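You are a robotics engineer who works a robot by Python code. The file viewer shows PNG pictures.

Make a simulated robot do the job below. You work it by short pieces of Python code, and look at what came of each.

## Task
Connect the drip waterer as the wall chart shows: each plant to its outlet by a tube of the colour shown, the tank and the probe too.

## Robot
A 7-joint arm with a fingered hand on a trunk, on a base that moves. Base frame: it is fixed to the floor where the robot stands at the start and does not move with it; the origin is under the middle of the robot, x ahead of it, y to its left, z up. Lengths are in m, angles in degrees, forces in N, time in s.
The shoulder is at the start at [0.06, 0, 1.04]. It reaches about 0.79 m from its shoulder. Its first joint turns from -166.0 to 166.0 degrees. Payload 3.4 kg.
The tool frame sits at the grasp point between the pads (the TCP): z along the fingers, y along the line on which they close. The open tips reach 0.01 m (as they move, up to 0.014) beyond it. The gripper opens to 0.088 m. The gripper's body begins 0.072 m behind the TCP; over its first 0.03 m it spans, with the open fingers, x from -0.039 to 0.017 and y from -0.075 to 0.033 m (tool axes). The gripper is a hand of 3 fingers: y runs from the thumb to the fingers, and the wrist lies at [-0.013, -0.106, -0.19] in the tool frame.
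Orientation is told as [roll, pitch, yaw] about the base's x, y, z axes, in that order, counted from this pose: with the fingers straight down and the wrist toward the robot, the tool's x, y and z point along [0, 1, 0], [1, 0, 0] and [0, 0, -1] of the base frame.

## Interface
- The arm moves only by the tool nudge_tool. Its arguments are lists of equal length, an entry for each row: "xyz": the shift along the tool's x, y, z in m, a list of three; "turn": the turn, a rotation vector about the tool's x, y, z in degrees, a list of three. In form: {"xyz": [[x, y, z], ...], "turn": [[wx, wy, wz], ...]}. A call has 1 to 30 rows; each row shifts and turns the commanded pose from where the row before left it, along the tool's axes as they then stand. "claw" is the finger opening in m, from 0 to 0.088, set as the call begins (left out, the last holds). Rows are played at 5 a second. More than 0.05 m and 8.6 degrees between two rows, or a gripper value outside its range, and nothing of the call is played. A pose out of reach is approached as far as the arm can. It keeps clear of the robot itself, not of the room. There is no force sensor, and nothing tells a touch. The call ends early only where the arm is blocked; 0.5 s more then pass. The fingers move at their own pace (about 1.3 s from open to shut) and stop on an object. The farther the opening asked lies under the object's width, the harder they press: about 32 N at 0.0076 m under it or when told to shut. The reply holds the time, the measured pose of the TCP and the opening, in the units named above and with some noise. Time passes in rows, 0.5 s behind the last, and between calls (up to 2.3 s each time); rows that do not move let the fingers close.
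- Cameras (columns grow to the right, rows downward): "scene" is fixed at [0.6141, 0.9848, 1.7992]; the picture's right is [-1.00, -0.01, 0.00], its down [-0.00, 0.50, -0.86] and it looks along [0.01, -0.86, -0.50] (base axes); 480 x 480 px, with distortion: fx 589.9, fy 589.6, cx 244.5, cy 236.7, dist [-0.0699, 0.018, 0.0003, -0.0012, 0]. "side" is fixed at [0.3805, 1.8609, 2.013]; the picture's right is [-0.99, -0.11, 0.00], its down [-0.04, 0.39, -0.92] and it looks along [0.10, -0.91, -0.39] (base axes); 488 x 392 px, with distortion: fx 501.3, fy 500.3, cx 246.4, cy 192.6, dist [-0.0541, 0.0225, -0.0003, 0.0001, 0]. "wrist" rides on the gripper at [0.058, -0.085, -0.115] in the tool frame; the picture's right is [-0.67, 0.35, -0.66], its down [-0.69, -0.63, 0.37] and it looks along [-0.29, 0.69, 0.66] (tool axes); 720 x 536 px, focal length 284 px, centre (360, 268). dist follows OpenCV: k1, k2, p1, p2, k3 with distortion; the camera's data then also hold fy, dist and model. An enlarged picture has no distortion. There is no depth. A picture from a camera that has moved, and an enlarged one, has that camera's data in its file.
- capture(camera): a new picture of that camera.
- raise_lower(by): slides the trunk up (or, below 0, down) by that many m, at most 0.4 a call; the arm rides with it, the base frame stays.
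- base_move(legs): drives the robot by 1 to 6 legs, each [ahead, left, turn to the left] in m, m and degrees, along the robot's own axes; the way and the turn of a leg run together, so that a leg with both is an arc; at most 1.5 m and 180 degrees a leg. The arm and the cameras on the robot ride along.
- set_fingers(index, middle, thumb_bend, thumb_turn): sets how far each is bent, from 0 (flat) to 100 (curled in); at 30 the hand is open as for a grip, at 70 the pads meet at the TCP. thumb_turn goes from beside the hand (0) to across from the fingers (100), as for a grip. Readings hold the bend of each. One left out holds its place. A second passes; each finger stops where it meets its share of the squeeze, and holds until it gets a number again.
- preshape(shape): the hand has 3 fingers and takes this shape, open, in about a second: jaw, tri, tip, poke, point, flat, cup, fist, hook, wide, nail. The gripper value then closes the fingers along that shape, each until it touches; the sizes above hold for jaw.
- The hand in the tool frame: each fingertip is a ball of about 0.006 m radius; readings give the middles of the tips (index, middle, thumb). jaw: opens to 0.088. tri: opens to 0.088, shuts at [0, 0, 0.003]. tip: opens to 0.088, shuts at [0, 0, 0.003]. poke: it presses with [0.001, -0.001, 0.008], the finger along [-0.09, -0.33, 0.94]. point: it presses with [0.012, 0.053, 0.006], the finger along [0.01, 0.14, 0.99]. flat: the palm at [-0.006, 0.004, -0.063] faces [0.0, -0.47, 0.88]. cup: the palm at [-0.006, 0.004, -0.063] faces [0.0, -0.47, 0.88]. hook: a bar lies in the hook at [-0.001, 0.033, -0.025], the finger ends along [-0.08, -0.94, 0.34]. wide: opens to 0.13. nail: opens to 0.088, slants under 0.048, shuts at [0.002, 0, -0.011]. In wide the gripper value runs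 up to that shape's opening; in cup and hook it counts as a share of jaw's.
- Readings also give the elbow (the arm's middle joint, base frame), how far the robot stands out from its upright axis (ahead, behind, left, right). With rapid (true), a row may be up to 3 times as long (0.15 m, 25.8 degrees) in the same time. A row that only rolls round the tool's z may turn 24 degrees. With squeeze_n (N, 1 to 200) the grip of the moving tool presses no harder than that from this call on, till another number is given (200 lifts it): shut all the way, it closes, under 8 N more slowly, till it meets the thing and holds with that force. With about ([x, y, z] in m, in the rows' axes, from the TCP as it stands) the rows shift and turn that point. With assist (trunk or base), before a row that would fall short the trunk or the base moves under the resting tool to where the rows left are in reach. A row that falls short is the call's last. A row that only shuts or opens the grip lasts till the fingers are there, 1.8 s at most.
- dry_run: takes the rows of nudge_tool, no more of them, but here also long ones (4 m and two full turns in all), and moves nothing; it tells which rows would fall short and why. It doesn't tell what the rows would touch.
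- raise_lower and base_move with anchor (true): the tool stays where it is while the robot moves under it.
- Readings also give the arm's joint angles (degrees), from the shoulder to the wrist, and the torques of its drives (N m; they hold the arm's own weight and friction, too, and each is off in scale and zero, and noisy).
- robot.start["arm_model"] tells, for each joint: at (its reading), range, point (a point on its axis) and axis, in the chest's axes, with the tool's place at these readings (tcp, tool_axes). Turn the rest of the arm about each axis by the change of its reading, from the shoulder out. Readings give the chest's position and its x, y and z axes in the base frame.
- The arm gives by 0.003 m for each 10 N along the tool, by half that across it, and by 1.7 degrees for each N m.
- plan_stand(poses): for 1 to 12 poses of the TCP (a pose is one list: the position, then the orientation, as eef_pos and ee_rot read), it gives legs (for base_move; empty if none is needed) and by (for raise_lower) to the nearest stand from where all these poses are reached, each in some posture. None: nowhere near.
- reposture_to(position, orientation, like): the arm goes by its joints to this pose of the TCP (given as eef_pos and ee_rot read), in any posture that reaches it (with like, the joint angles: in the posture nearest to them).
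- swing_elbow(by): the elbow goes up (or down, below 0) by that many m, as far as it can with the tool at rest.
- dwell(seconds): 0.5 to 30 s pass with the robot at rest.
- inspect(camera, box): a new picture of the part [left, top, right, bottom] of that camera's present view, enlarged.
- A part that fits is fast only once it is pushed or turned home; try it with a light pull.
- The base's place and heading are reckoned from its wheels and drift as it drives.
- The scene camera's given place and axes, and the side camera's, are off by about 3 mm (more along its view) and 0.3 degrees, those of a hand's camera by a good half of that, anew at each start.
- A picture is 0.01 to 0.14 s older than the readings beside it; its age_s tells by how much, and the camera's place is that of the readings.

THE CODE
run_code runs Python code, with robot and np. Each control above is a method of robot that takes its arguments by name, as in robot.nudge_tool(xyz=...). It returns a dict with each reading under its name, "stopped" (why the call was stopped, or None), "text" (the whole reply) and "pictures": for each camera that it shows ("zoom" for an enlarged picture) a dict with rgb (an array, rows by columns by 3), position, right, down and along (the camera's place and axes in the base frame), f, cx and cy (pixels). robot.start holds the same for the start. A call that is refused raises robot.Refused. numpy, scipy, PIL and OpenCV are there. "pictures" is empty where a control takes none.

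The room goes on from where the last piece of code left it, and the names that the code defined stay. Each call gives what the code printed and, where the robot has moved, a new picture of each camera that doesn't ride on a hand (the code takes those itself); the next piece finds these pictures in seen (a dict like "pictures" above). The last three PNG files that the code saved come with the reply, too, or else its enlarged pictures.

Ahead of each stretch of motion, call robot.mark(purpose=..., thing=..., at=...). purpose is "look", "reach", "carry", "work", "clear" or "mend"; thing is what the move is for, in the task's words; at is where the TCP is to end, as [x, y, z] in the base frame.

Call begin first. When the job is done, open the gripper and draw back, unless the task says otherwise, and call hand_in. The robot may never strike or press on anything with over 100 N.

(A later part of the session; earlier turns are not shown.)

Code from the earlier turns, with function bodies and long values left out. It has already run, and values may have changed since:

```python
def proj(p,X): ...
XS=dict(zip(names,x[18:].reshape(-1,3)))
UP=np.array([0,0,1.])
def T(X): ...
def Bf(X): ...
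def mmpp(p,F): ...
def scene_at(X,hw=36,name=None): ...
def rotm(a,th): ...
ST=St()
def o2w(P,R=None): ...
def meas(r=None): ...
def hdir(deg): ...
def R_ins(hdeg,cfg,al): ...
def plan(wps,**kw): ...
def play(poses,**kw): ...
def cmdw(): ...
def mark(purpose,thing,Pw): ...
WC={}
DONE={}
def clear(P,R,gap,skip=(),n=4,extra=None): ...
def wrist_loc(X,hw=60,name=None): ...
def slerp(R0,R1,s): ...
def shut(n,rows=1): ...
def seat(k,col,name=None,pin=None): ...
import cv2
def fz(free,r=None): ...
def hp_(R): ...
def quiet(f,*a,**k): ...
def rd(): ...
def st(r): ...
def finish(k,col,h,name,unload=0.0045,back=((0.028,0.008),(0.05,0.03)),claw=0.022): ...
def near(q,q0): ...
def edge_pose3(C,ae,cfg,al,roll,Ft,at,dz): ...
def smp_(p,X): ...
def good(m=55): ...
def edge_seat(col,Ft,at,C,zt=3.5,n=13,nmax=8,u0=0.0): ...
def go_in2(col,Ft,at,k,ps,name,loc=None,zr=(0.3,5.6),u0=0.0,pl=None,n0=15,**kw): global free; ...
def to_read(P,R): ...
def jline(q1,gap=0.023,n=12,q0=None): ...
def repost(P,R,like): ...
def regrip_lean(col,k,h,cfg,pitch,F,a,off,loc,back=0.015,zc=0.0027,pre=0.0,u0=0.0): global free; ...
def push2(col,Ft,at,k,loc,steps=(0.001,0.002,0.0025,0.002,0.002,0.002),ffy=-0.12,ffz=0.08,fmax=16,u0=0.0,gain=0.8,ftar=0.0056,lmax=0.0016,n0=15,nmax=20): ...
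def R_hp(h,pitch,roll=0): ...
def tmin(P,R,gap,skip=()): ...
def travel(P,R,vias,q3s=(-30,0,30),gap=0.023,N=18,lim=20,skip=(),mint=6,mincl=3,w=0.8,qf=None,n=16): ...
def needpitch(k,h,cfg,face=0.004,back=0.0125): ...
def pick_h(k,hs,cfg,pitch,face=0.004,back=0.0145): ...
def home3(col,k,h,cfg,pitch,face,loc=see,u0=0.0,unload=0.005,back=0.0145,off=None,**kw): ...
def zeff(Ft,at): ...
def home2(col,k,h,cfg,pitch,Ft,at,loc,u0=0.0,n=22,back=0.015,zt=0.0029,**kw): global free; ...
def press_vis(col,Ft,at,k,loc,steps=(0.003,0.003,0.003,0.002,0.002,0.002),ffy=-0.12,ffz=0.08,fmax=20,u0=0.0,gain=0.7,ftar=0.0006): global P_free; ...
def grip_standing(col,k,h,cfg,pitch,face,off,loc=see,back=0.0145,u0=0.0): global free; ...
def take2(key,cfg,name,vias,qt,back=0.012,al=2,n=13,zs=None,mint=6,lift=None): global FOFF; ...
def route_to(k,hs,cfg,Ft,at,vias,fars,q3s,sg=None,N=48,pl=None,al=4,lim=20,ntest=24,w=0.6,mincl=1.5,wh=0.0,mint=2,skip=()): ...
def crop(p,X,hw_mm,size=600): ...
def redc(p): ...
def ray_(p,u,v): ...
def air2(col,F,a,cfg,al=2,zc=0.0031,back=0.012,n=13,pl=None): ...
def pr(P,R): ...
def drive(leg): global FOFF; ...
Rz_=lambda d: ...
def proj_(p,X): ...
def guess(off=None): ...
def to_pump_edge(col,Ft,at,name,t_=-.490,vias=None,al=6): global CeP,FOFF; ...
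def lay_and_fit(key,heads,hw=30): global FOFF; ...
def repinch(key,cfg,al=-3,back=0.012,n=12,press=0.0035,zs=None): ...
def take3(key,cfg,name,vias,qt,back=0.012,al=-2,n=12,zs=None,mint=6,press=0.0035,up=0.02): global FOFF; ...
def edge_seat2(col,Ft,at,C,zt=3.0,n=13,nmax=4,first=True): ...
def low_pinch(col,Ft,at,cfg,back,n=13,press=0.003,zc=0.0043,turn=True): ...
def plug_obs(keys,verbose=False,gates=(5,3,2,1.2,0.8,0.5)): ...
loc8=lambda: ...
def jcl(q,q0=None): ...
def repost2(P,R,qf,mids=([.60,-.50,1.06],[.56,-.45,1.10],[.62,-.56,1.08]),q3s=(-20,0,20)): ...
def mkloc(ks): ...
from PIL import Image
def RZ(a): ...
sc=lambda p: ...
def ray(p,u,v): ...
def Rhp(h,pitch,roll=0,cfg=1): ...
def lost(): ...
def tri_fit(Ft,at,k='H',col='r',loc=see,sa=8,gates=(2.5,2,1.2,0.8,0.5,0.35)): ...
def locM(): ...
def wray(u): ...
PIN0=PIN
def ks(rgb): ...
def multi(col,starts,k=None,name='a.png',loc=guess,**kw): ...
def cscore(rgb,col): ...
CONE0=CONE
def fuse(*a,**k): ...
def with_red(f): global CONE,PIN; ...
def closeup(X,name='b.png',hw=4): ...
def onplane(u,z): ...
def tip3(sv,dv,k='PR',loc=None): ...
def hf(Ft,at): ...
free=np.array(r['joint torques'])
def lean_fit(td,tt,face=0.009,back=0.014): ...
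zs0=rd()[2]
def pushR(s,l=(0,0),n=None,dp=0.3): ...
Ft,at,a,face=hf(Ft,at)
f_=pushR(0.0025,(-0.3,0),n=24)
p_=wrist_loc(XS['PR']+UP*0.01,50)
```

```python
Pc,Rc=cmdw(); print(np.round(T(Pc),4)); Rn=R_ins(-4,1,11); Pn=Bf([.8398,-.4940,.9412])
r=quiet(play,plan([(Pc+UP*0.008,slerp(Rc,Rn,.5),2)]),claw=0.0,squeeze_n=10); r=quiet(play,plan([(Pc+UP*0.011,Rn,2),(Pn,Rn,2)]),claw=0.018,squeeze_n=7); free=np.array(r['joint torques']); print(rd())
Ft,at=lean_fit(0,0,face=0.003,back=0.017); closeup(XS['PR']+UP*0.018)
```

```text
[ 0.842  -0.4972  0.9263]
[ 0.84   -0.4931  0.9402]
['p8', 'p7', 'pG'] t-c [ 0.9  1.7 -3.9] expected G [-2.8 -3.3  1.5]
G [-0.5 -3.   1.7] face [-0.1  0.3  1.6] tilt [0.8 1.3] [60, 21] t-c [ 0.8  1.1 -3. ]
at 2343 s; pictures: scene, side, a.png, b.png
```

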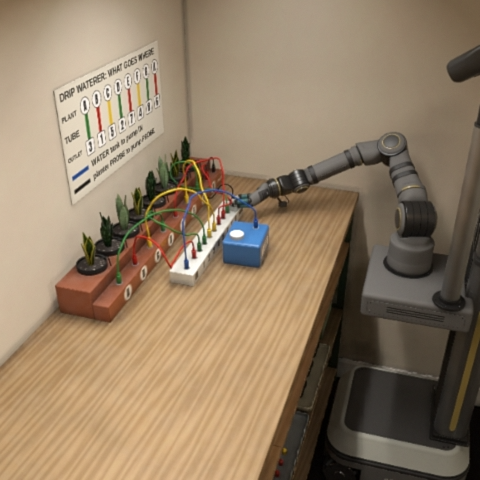

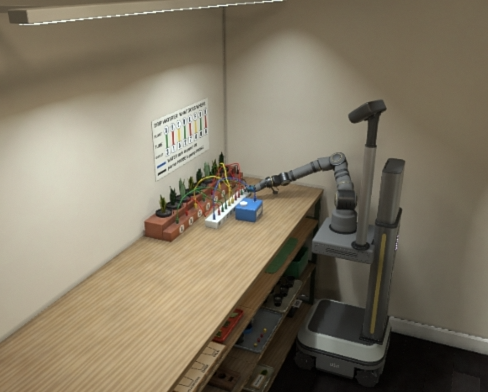

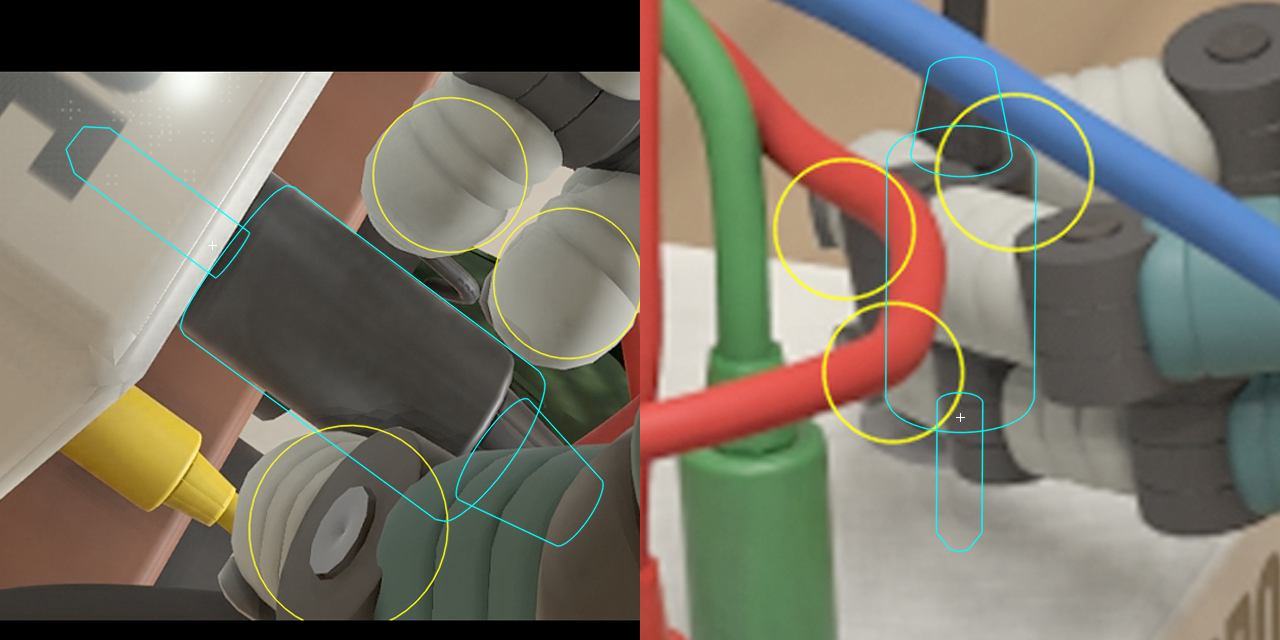

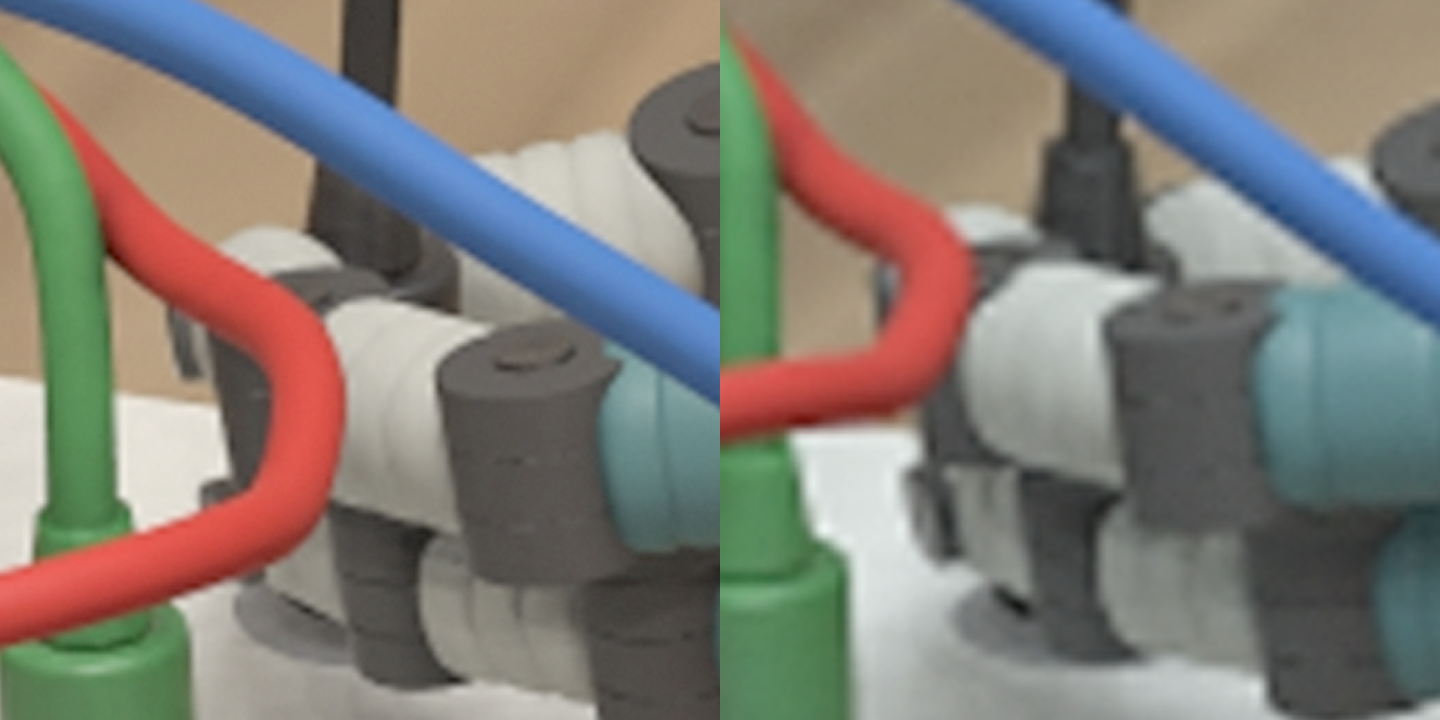

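```python
Pc,Rc=cmdw(); sh=Rc@np.array([0,-0.0023,-0.0016]); sh[2]=-0.002
r=quiet(play,plan([(Pc+sh,Rc,1.5)])); free=np.array(r['joint torques']); quiet(shut,8); quiet(shut,14); quiet(shut,21); print(ST.last['fingertips'],ST.last['finger_gap']); zs0=rd()[2]
f_=pushR(0.004,dp=0.22); f_=pushR(0.003,dp=0.22)
if f_[2]<12: f_=pushR(0.002,dp=0.22)
quiet(guess); p_=wrist_loc(XS['PR']+UP*0.01,50); Image.fromarray(p_['rgb']).save('a.png'); closeup(XS['PR']+UP*0.018)
```

```text
[[0.0048, 0.0087, 0.0041], [-0.009, 0.0093, 0.0029], [0.0001, -0.0095, 0.0015]] 0.0078
push 0.004 z -1.4 [ 0.8369 -0.4938  0.937 ] [-11.8   1.7   7.5] [[4.8, 8.7, 4.1], [-9.3, 10.0, 2.3], [0.0, -10.1, 2.0]] 0.0079 [-4, 11, 0, -4] None
push 0.003 z -5.3 [ 0.8365 -0.4947  0.9331] [-15.7   2.1   8.8] [[5.0, 7.9, 2.6], [-9.0, 9.0, 2.6], [-1.1, -10.0, 2.8]] 0.0079 [-4, 12, 0, -4] None
push 0.002 z -5.0 [ 0.8382 -0.4934  0.9334] [-17.9   1.8   9.9] [[5.1, 7.7, 3.9], [-9.0, 9.0, 2.6], [0.3, -8.2, 1.5]] 0.0069 [-4, 12, -1, -4] None
at 2349 s; pictures: scene, side, a.png, b.png
```

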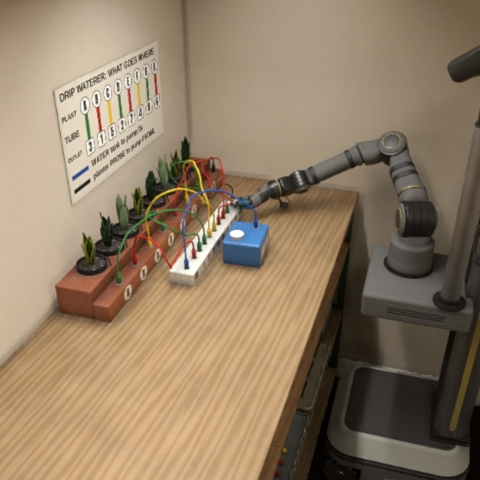

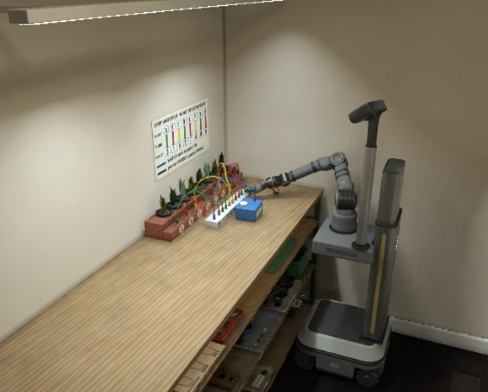

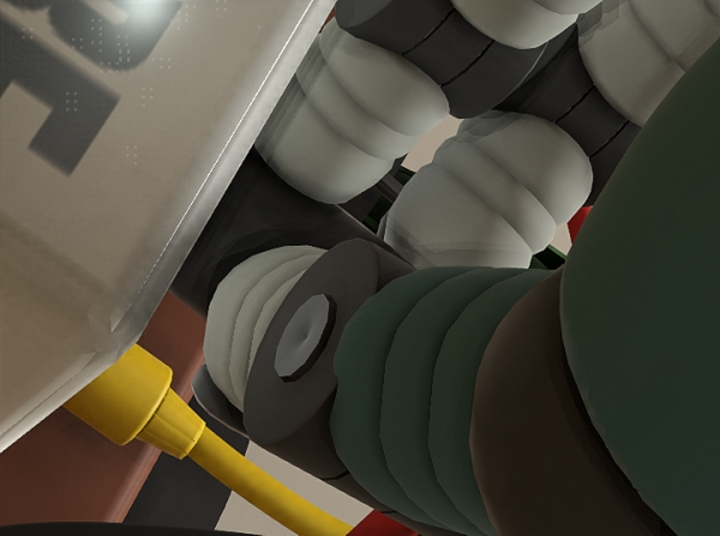

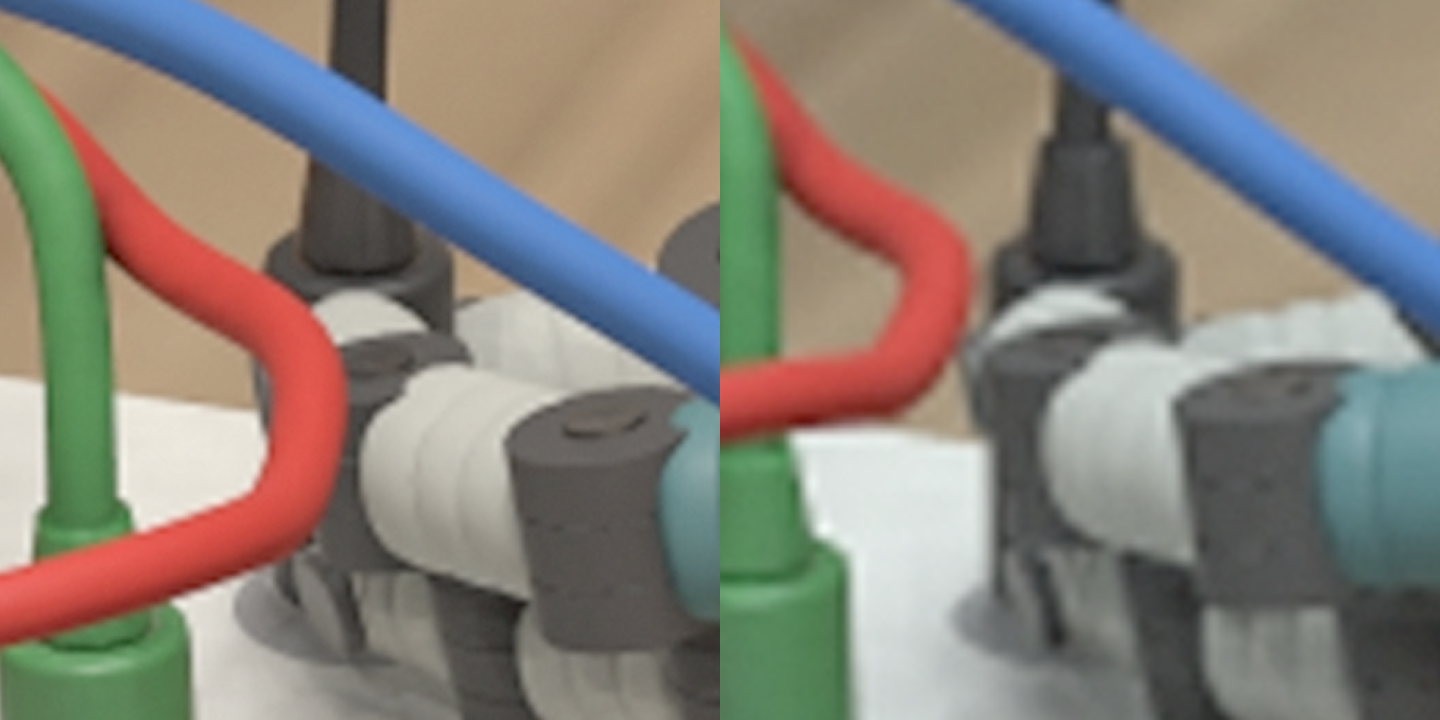

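```python
FOFF=Bf([-.002,0,-.002]); _=finish('PR','k',-4,'black plug in pump PROBE',unload=.006,back=((.012,.003),(.03,.008)),claw=0.02)
closeup(XS['PR']+UP*0.016); quiet(guess); p_=wrist_loc(XS['PR']+UP*0.01,40); Image.fromarray(p_['rgb']).save('a.png')
```

```text
unloaded [-10.9   2.8  -1. ] pull dz 0.6 [-12.3   3.2  -4.6]
PR face - socket [ 0.16  0.06 -0.17] tilt [0.5 0. ] [87] [0.05 0.35 0.22 0.61 0.46]
at 2355 s; pictures: scene, side, b.png, a.png
```

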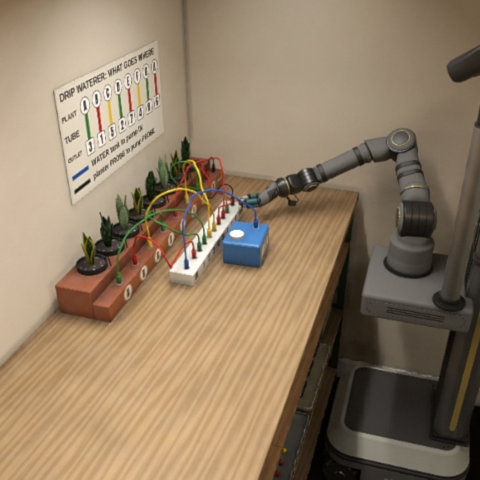

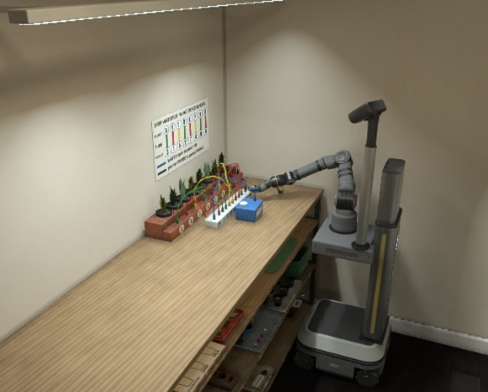

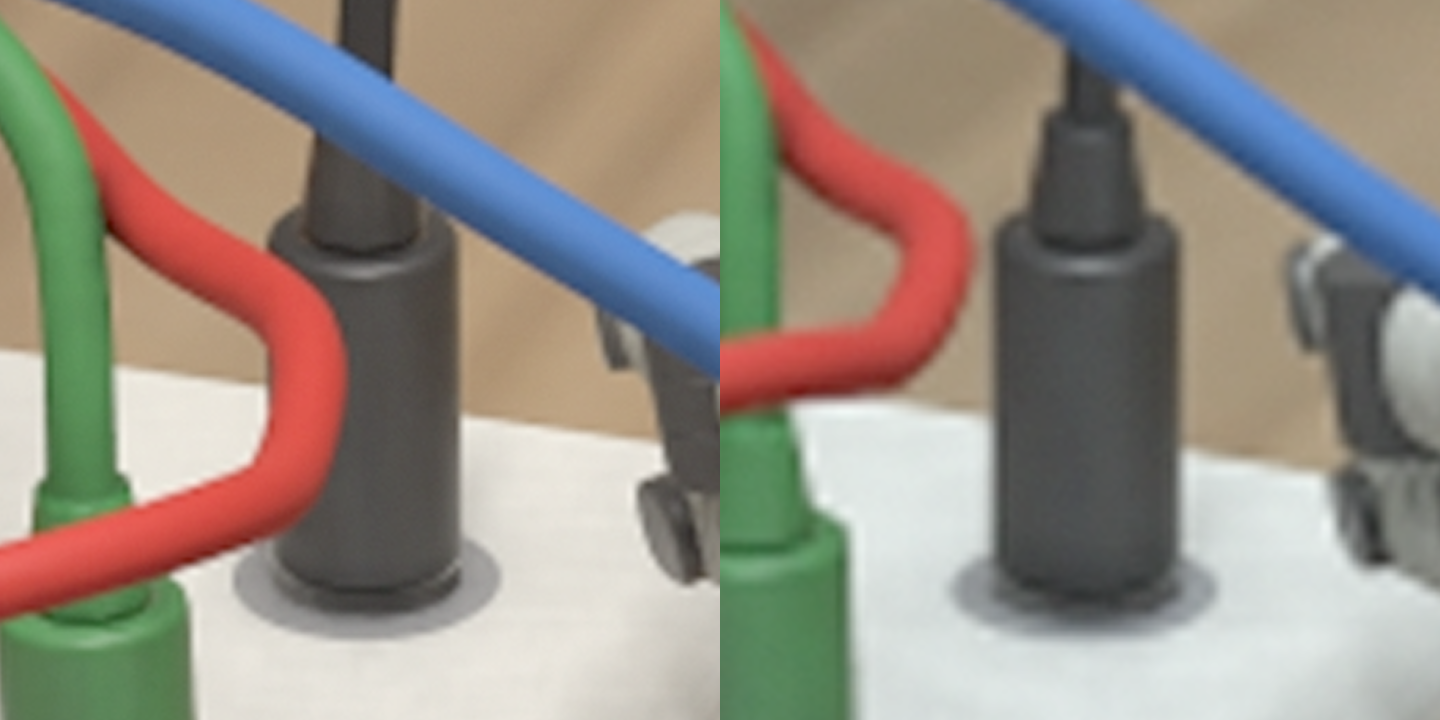

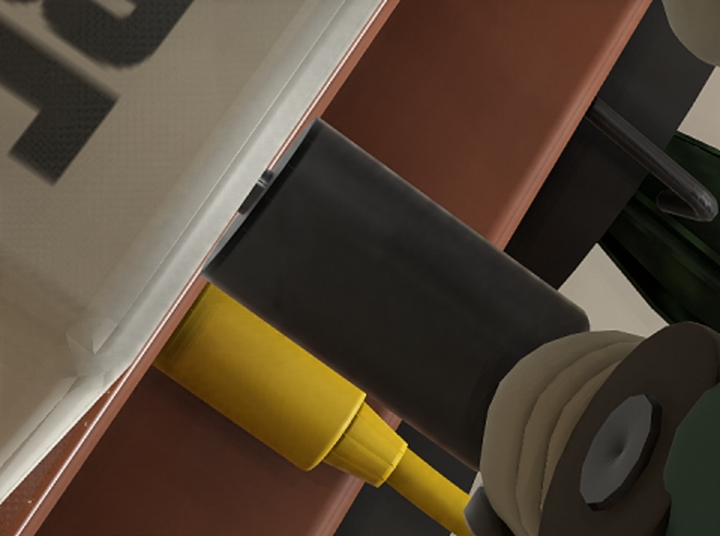

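```python
DONE.pop('PR',None); mark('work','black plug into pump PROBE',XS['PR']+UP*0.016)
Rn=R_ins(-4,1,10.5); Pn=Bf([.8405,-.4958,.9392]); r=quiet(play,plan([(Pn-hdir(-4)*0.01+UP*0.002,Rn,2),(Pn,Rn,2)]),claw=0.018,squeeze_n=7); free=np.array(r['joint torques']); print(rd())
Ft,at=lean_fit(0,0,face=0.0008,back=0.016)
```

```text
[ 0.8398 -0.4943  0.9384]
['p7', 'pG'] t-c [-0.9  0.2 -0.8] expected G [1.3 0.1 3.2]
G [ 0.9 -0.2  3.5] face [0.  0.1 0.8] tilt [0.3 1.2] [44, 22] t-c [-1.3  0.2 -1.1]
at 2356 s; pictures: scene, side, a.png
```

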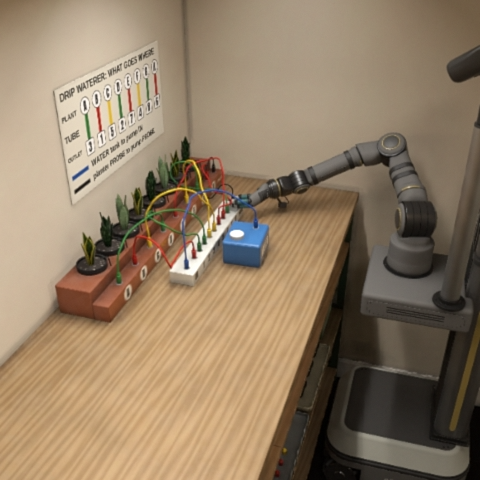

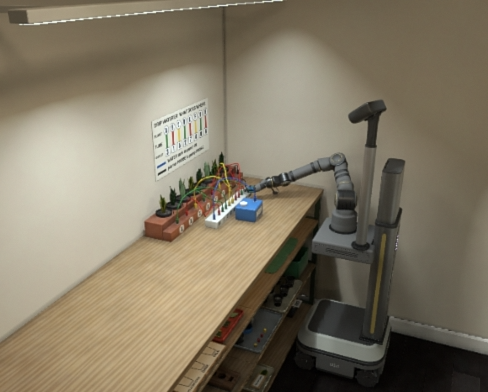

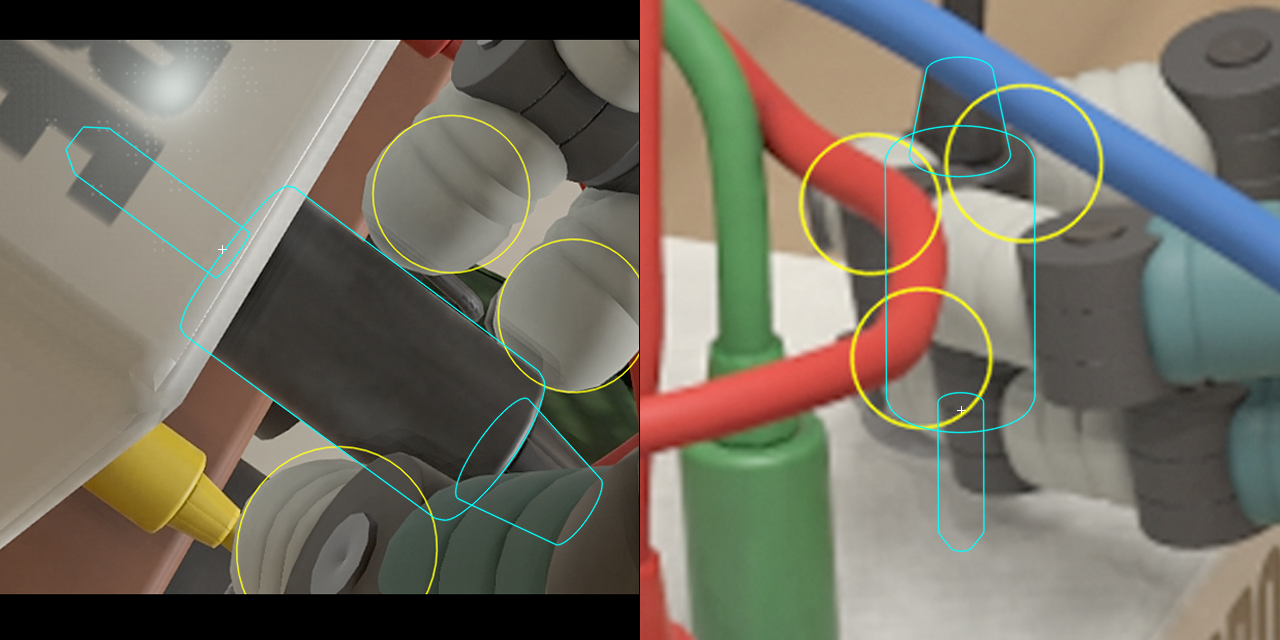

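```python
Pc,Rc=cmdw(); r=quiet(play,plan([(Pc+hdir(-4)*0.0013-UP*0.0016+Rc[:,1]*0.0003,Rc,1.5)])); free=np.array(r['joint torques']); print(rd()); quiet(shut,8); quiet(shut,15); quiet(shut,23); print(rd(),ST.last['fingertips'],ST.last['finger_gap']); zs0=rd()[2]
f_=pushR(0.004,(0.5,0),dp=0.22); f_=pushR(0.003,(0.3,0),dp=0.22)
if f_[2]<13: f_=pushR(0.002,dp=0.22)
quiet(guess); p_=wrist_loc(XS['PR']+UP*0.01,50); Image.fromarray(p_['rgb']).save('a.png'); closeup(XS['PR']+UP*0.016)
```

```text
[ 0.8412 -0.4938  0.9363]
[ 0.8417 -0.4934  0.9377] [[0.0083, 0.0087, 0.003], [-0.0091, 0.0098, 0.0039], [0.0017, -0.0095, 0.0024]] 0.0073
push 0.004 z -0.3 [ 0.842  -0.4933  0.9374] [-4.1  1.6 11.8] [[8.3, 8.7, 3.0], [-9.1, 9.8, 3.9], [1.7, -9.5, 2.4]] 0.0072 [-4, 11, 0, -4] None
push 0.003 z -4.5 [ 0.8421 -0.4938  0.9332] [-1.5 -0.3  7.2] [[1.1, 10.1, 1.8], [-9.1, 9.8, 3.9], [-2.9, -8.5, 1.8]] 0.0081 [-4, 12, 0, -4] None
push 0.002 z -4.7 [ 0.8421 -0.4937  0.933 ] [-2.6  0.   9.9] [[1.1, 10.1, 1.8], [-9.1, 9.8, 3.9], [-2.9, -8.5, 1.8]] 0.008 [-4, 12, -1, -4] None
at 2362 s; pictures: scene, side, a.png, b.png
```

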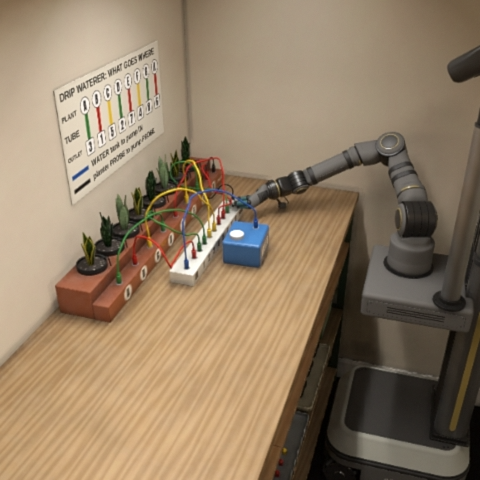

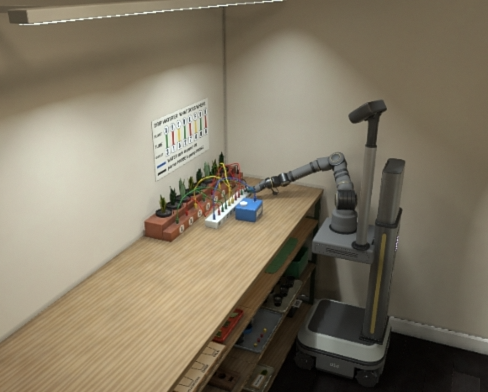

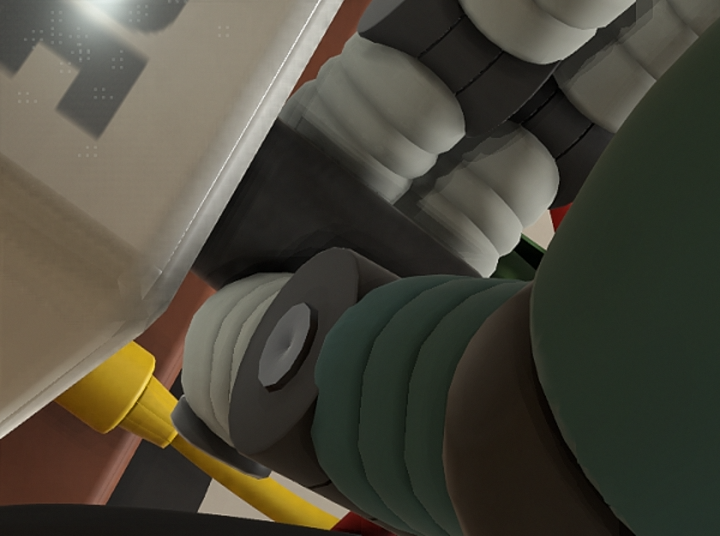

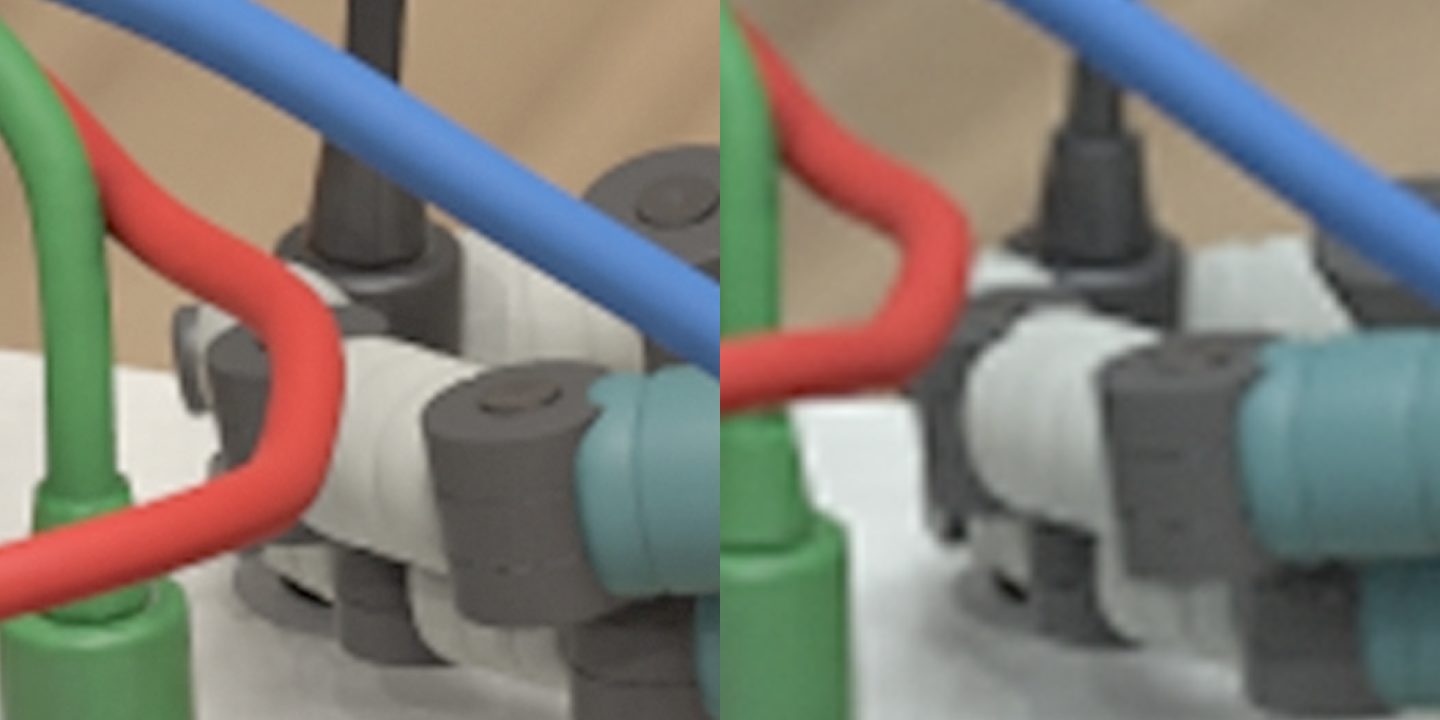

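```python
f_=pushR(0.002,dp=0.22)
_=finish('PR','k',-4,'black plug in pump PROBE',unload=.008,back=((.014,.004),(.045,.014)),claw=0.02)
closeup(XS['PR']+UP*0.016); quiet(guess); p_=wrist_loc(XS['PR']+UP*0.01,40); Image.fromarray(p_['rgb']).save('a.png')
```

```text
push 0.002 z -6.4 [ 0.8409 -0.4948  0.9313] [-3.5  0.9 14.2] [[1.1, 10.1, 1.8], [-9.1, 9.8, 3.9], [-2.9, -8.5, 1.8]] 0.008 [-4, 12, -1, -4] None
unloaded [-1.8  0.9  2.1] pull dz 2.5 [ 0.1  1.6 -4.8]
PR face - socket [ 0.22  0.08 -1.82] tilt [0.6 0.1] [82] [0.04 0.34 0.22 0.61 0.46]
at 2370 s; pictures: scene, side, b.png, a.png
```

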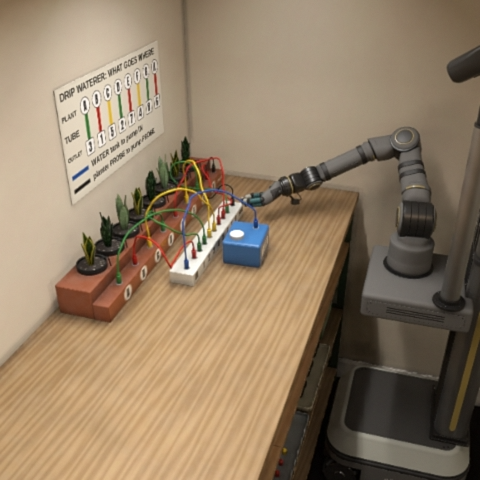

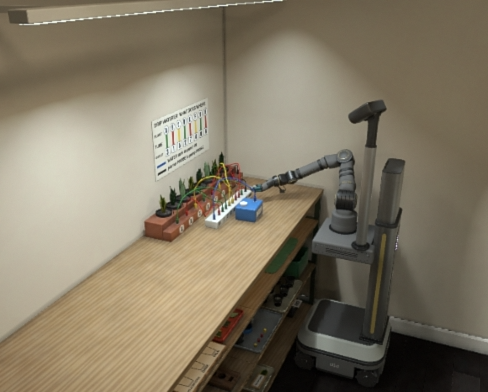

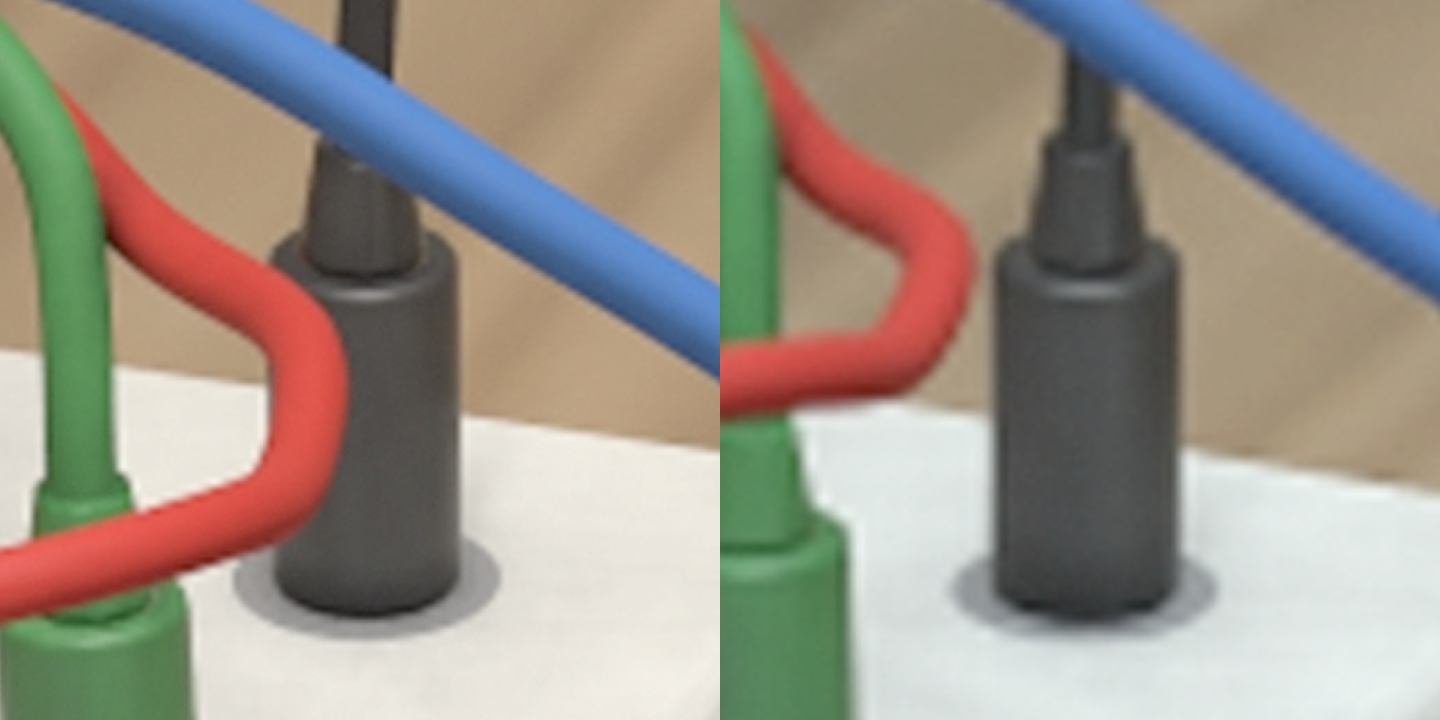

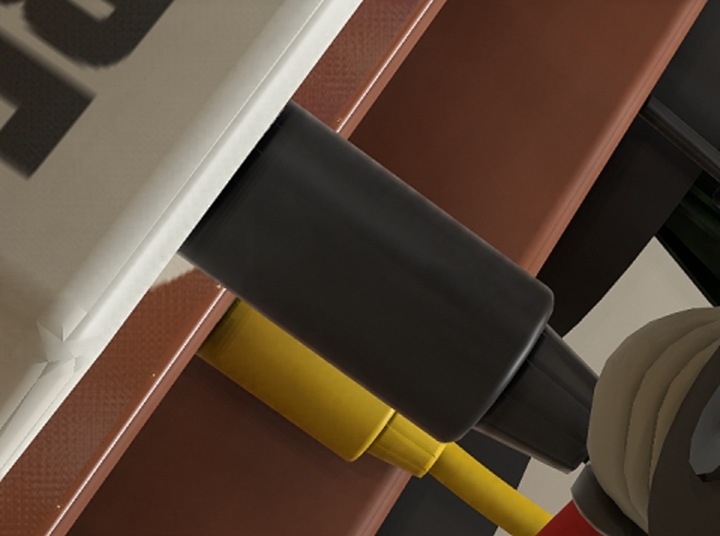

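```python
CONE,PIN=CONE0,PIN0; print(DONE)
tiles=[]
for k_ in list('ABCDEFGH')+['T','IN']+list('12345678'):
    try: seat(k_,DONE[k_])
    except Exception as ex_: print(k_,ex_)
    X=XS[k_]+UP*0.010; p_=scene_at(X,8); im=np.asarray(p_['rgb']).astype(float); u=proj(p_,X); kk=20/mmpp(p_,X); M_=np.array([[130/kk,0,130-u[0]*130/kk],[0,130/kk,130-u[1]*130/kk]])
    t_=cv2.warpAffine(np.clip(255*(im/im.max())**0.75,0,255).astype(np.uint8),M_,(260,260),flags=cv2.INTER_AREA); cv2.putText(t_,k_,(5,25),0,0.9,(255,255,255),2); tiles.append(t_)
Image.fromarray(np.vstack([np.hstack(tiles[i:i+6]) for i in (0,6,12)])).save('b.png')
```

```text
{'5': 'y', 'C': 'y', '4': 'y', '3': 'g', 'A': 'g', 'D': 'g', '2': 'g', 'B': 'r', '1': 'r', 'T': 'b', 'IN': 'b', 'F': 'y', 'E': 'r', '6': 'r', '7': 'r', '8': 'g', 'G': 'g', 'H': 'r', 'PP': 'k', 'PR': 'k'}
A face - socket [-0.17 -0.08 -0.01] tilt [1.8 0.2] [144] [0.1  0.34 0.25 0.47 0.54]
B face - socket [-0.08 -0.07 -0.48] tilt [-0.  -0.5] [144] [0.09 0.34 0.23 0.5  0.54]
C face - socket [-0.05 -0.05 -0.44] tilt [-1.4  0. ] [122] [0.08 0.35 0.23 0.55 0.56]
D face - socket [-0.06 -0.08 -0.24] tilt [-1.3  0.2] [122] [0.07 0.35 0.22 0.57 0.53]
E face - socket [-0.24 -0.13 -0.21] tilt [-0.6 -0.1] [114] [0.06 0.35 0.21 0.57 0.51]
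F face - socket [-0.1  -0.07  0.3 ] tilt [-0.5  0. ] [130] [0.05 0.35 0.21 0.58 0.5 ]
G face - socket [-0.07 -0.03 -0.28] tilt [0.9 0.2] [131] [0.07 0.35 0.19 0.59 0.52]
H face - socket [-0.32 -0.15 -0.64] tilt [-1.  -0.2] [115] [0.06 0.35 0.19 0.6  0.53]
T face - socket [-0.05 -0.05 -0.48] tilt [-1.7 -0.2] [107] [0.05 0.35 0.22 0.6  0.46]
IN face - socket [-0.33 -0.19 -0.65] tilt [-1.1 -0.2] [146] [0.06 0.34 0.24 0.55 0.5 ]
1 face - socket [-0.22 -0.15 -0.67] tilt [-1.9 -0.3] [146] [0.06 0.34 0.24 0.59 0.46]
2 face - socket [ 0.14  0.04 -0.52] tilt [ 0.4 -0.5] [143] [0.06 0.35 0.23 0.6  0.48]
3 face - socket [ 0.25  0.08 -0.67] tilt [ 0.1 -0.6] [144] [0.06 0.35 0.23 0.58 0.47]
4 face - socket [ 0.06  0.01 -0.65] tilt [0.  0.1] [108] [0.06 0.35 0.22 0.58 0.5 ]
5 face - socket [-0.17 -0.05 -0.55] tilt [ 1.2 -0.3] [109] [0.06 0.35 0.21 0.57 0.48]
6 face - socket [-0.38 -0.15 -0.44] tilt [ 0. -0.] [147] [0.05 0.35 0.21 0.59 0.46]
7 face - socket [-0.06  0.01 -0.25] tilt [ 3.5 -0.2] [142] [0.05 0.35 0.21 0.57 0.44]
8 face - socket [ 0.33  0.08 -0.53] tilt [-2.  -0.1] [116] [0.05 0.35 0.22 0.61 0.51]
at 2370 s; pictures: b.png
```

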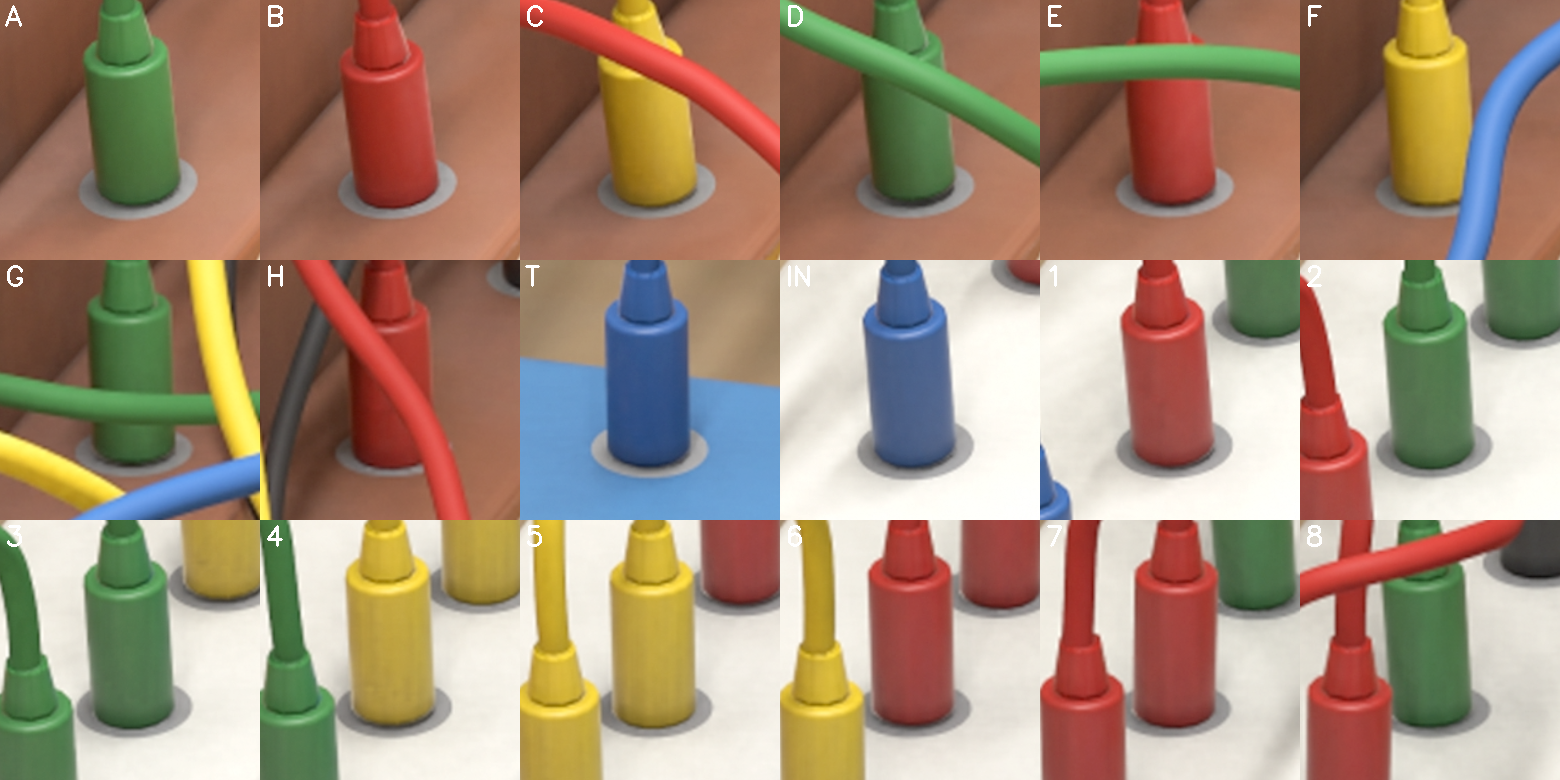

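```python
o=[]
for k_ in 'FADB':
    closeup(XS[k_]+UP*0.012,'c.png',hw=5); o.append(np.asarray(Image.open('c.png').resize((900,450),Image.LANCZOS)))
Image.fromarray(np.vstack([np.hstack(o[:2]),np.hstack(o[2:])])).save('b.png')
for i_ in range(2): seat('F','y')
z_=robot.inspect(camera='scene',box=[45,35,285,320])['pictures']['zoom']['rgb']; Image.fromarray(z_).resize((1200,1200),Image.LANCZOS).save('a.png')
z_=robot.inspect(camera='side',box=[140,95,290,245])['pictures']['zoom']['rgb']; Image.fromarray(z_).resize((1200,int(1200*z_.shape[0]/z_.shape[1])),Image.LANCZOS).save('c.png')
```

```text
F face - socket [-0.11 -0.07  0.3 ] tilt [-0.5  0. ] [130] [0.05 0.35 0.21 0.58 0.5 ]
F face - socket [-0.1  -0.07  0.3 ] tilt [-0.5  0. ] [129] [0.05 0.35 0.21 0.58 0.5 ]
at 2370 s; pictures: b.png, a.png, c.png
```

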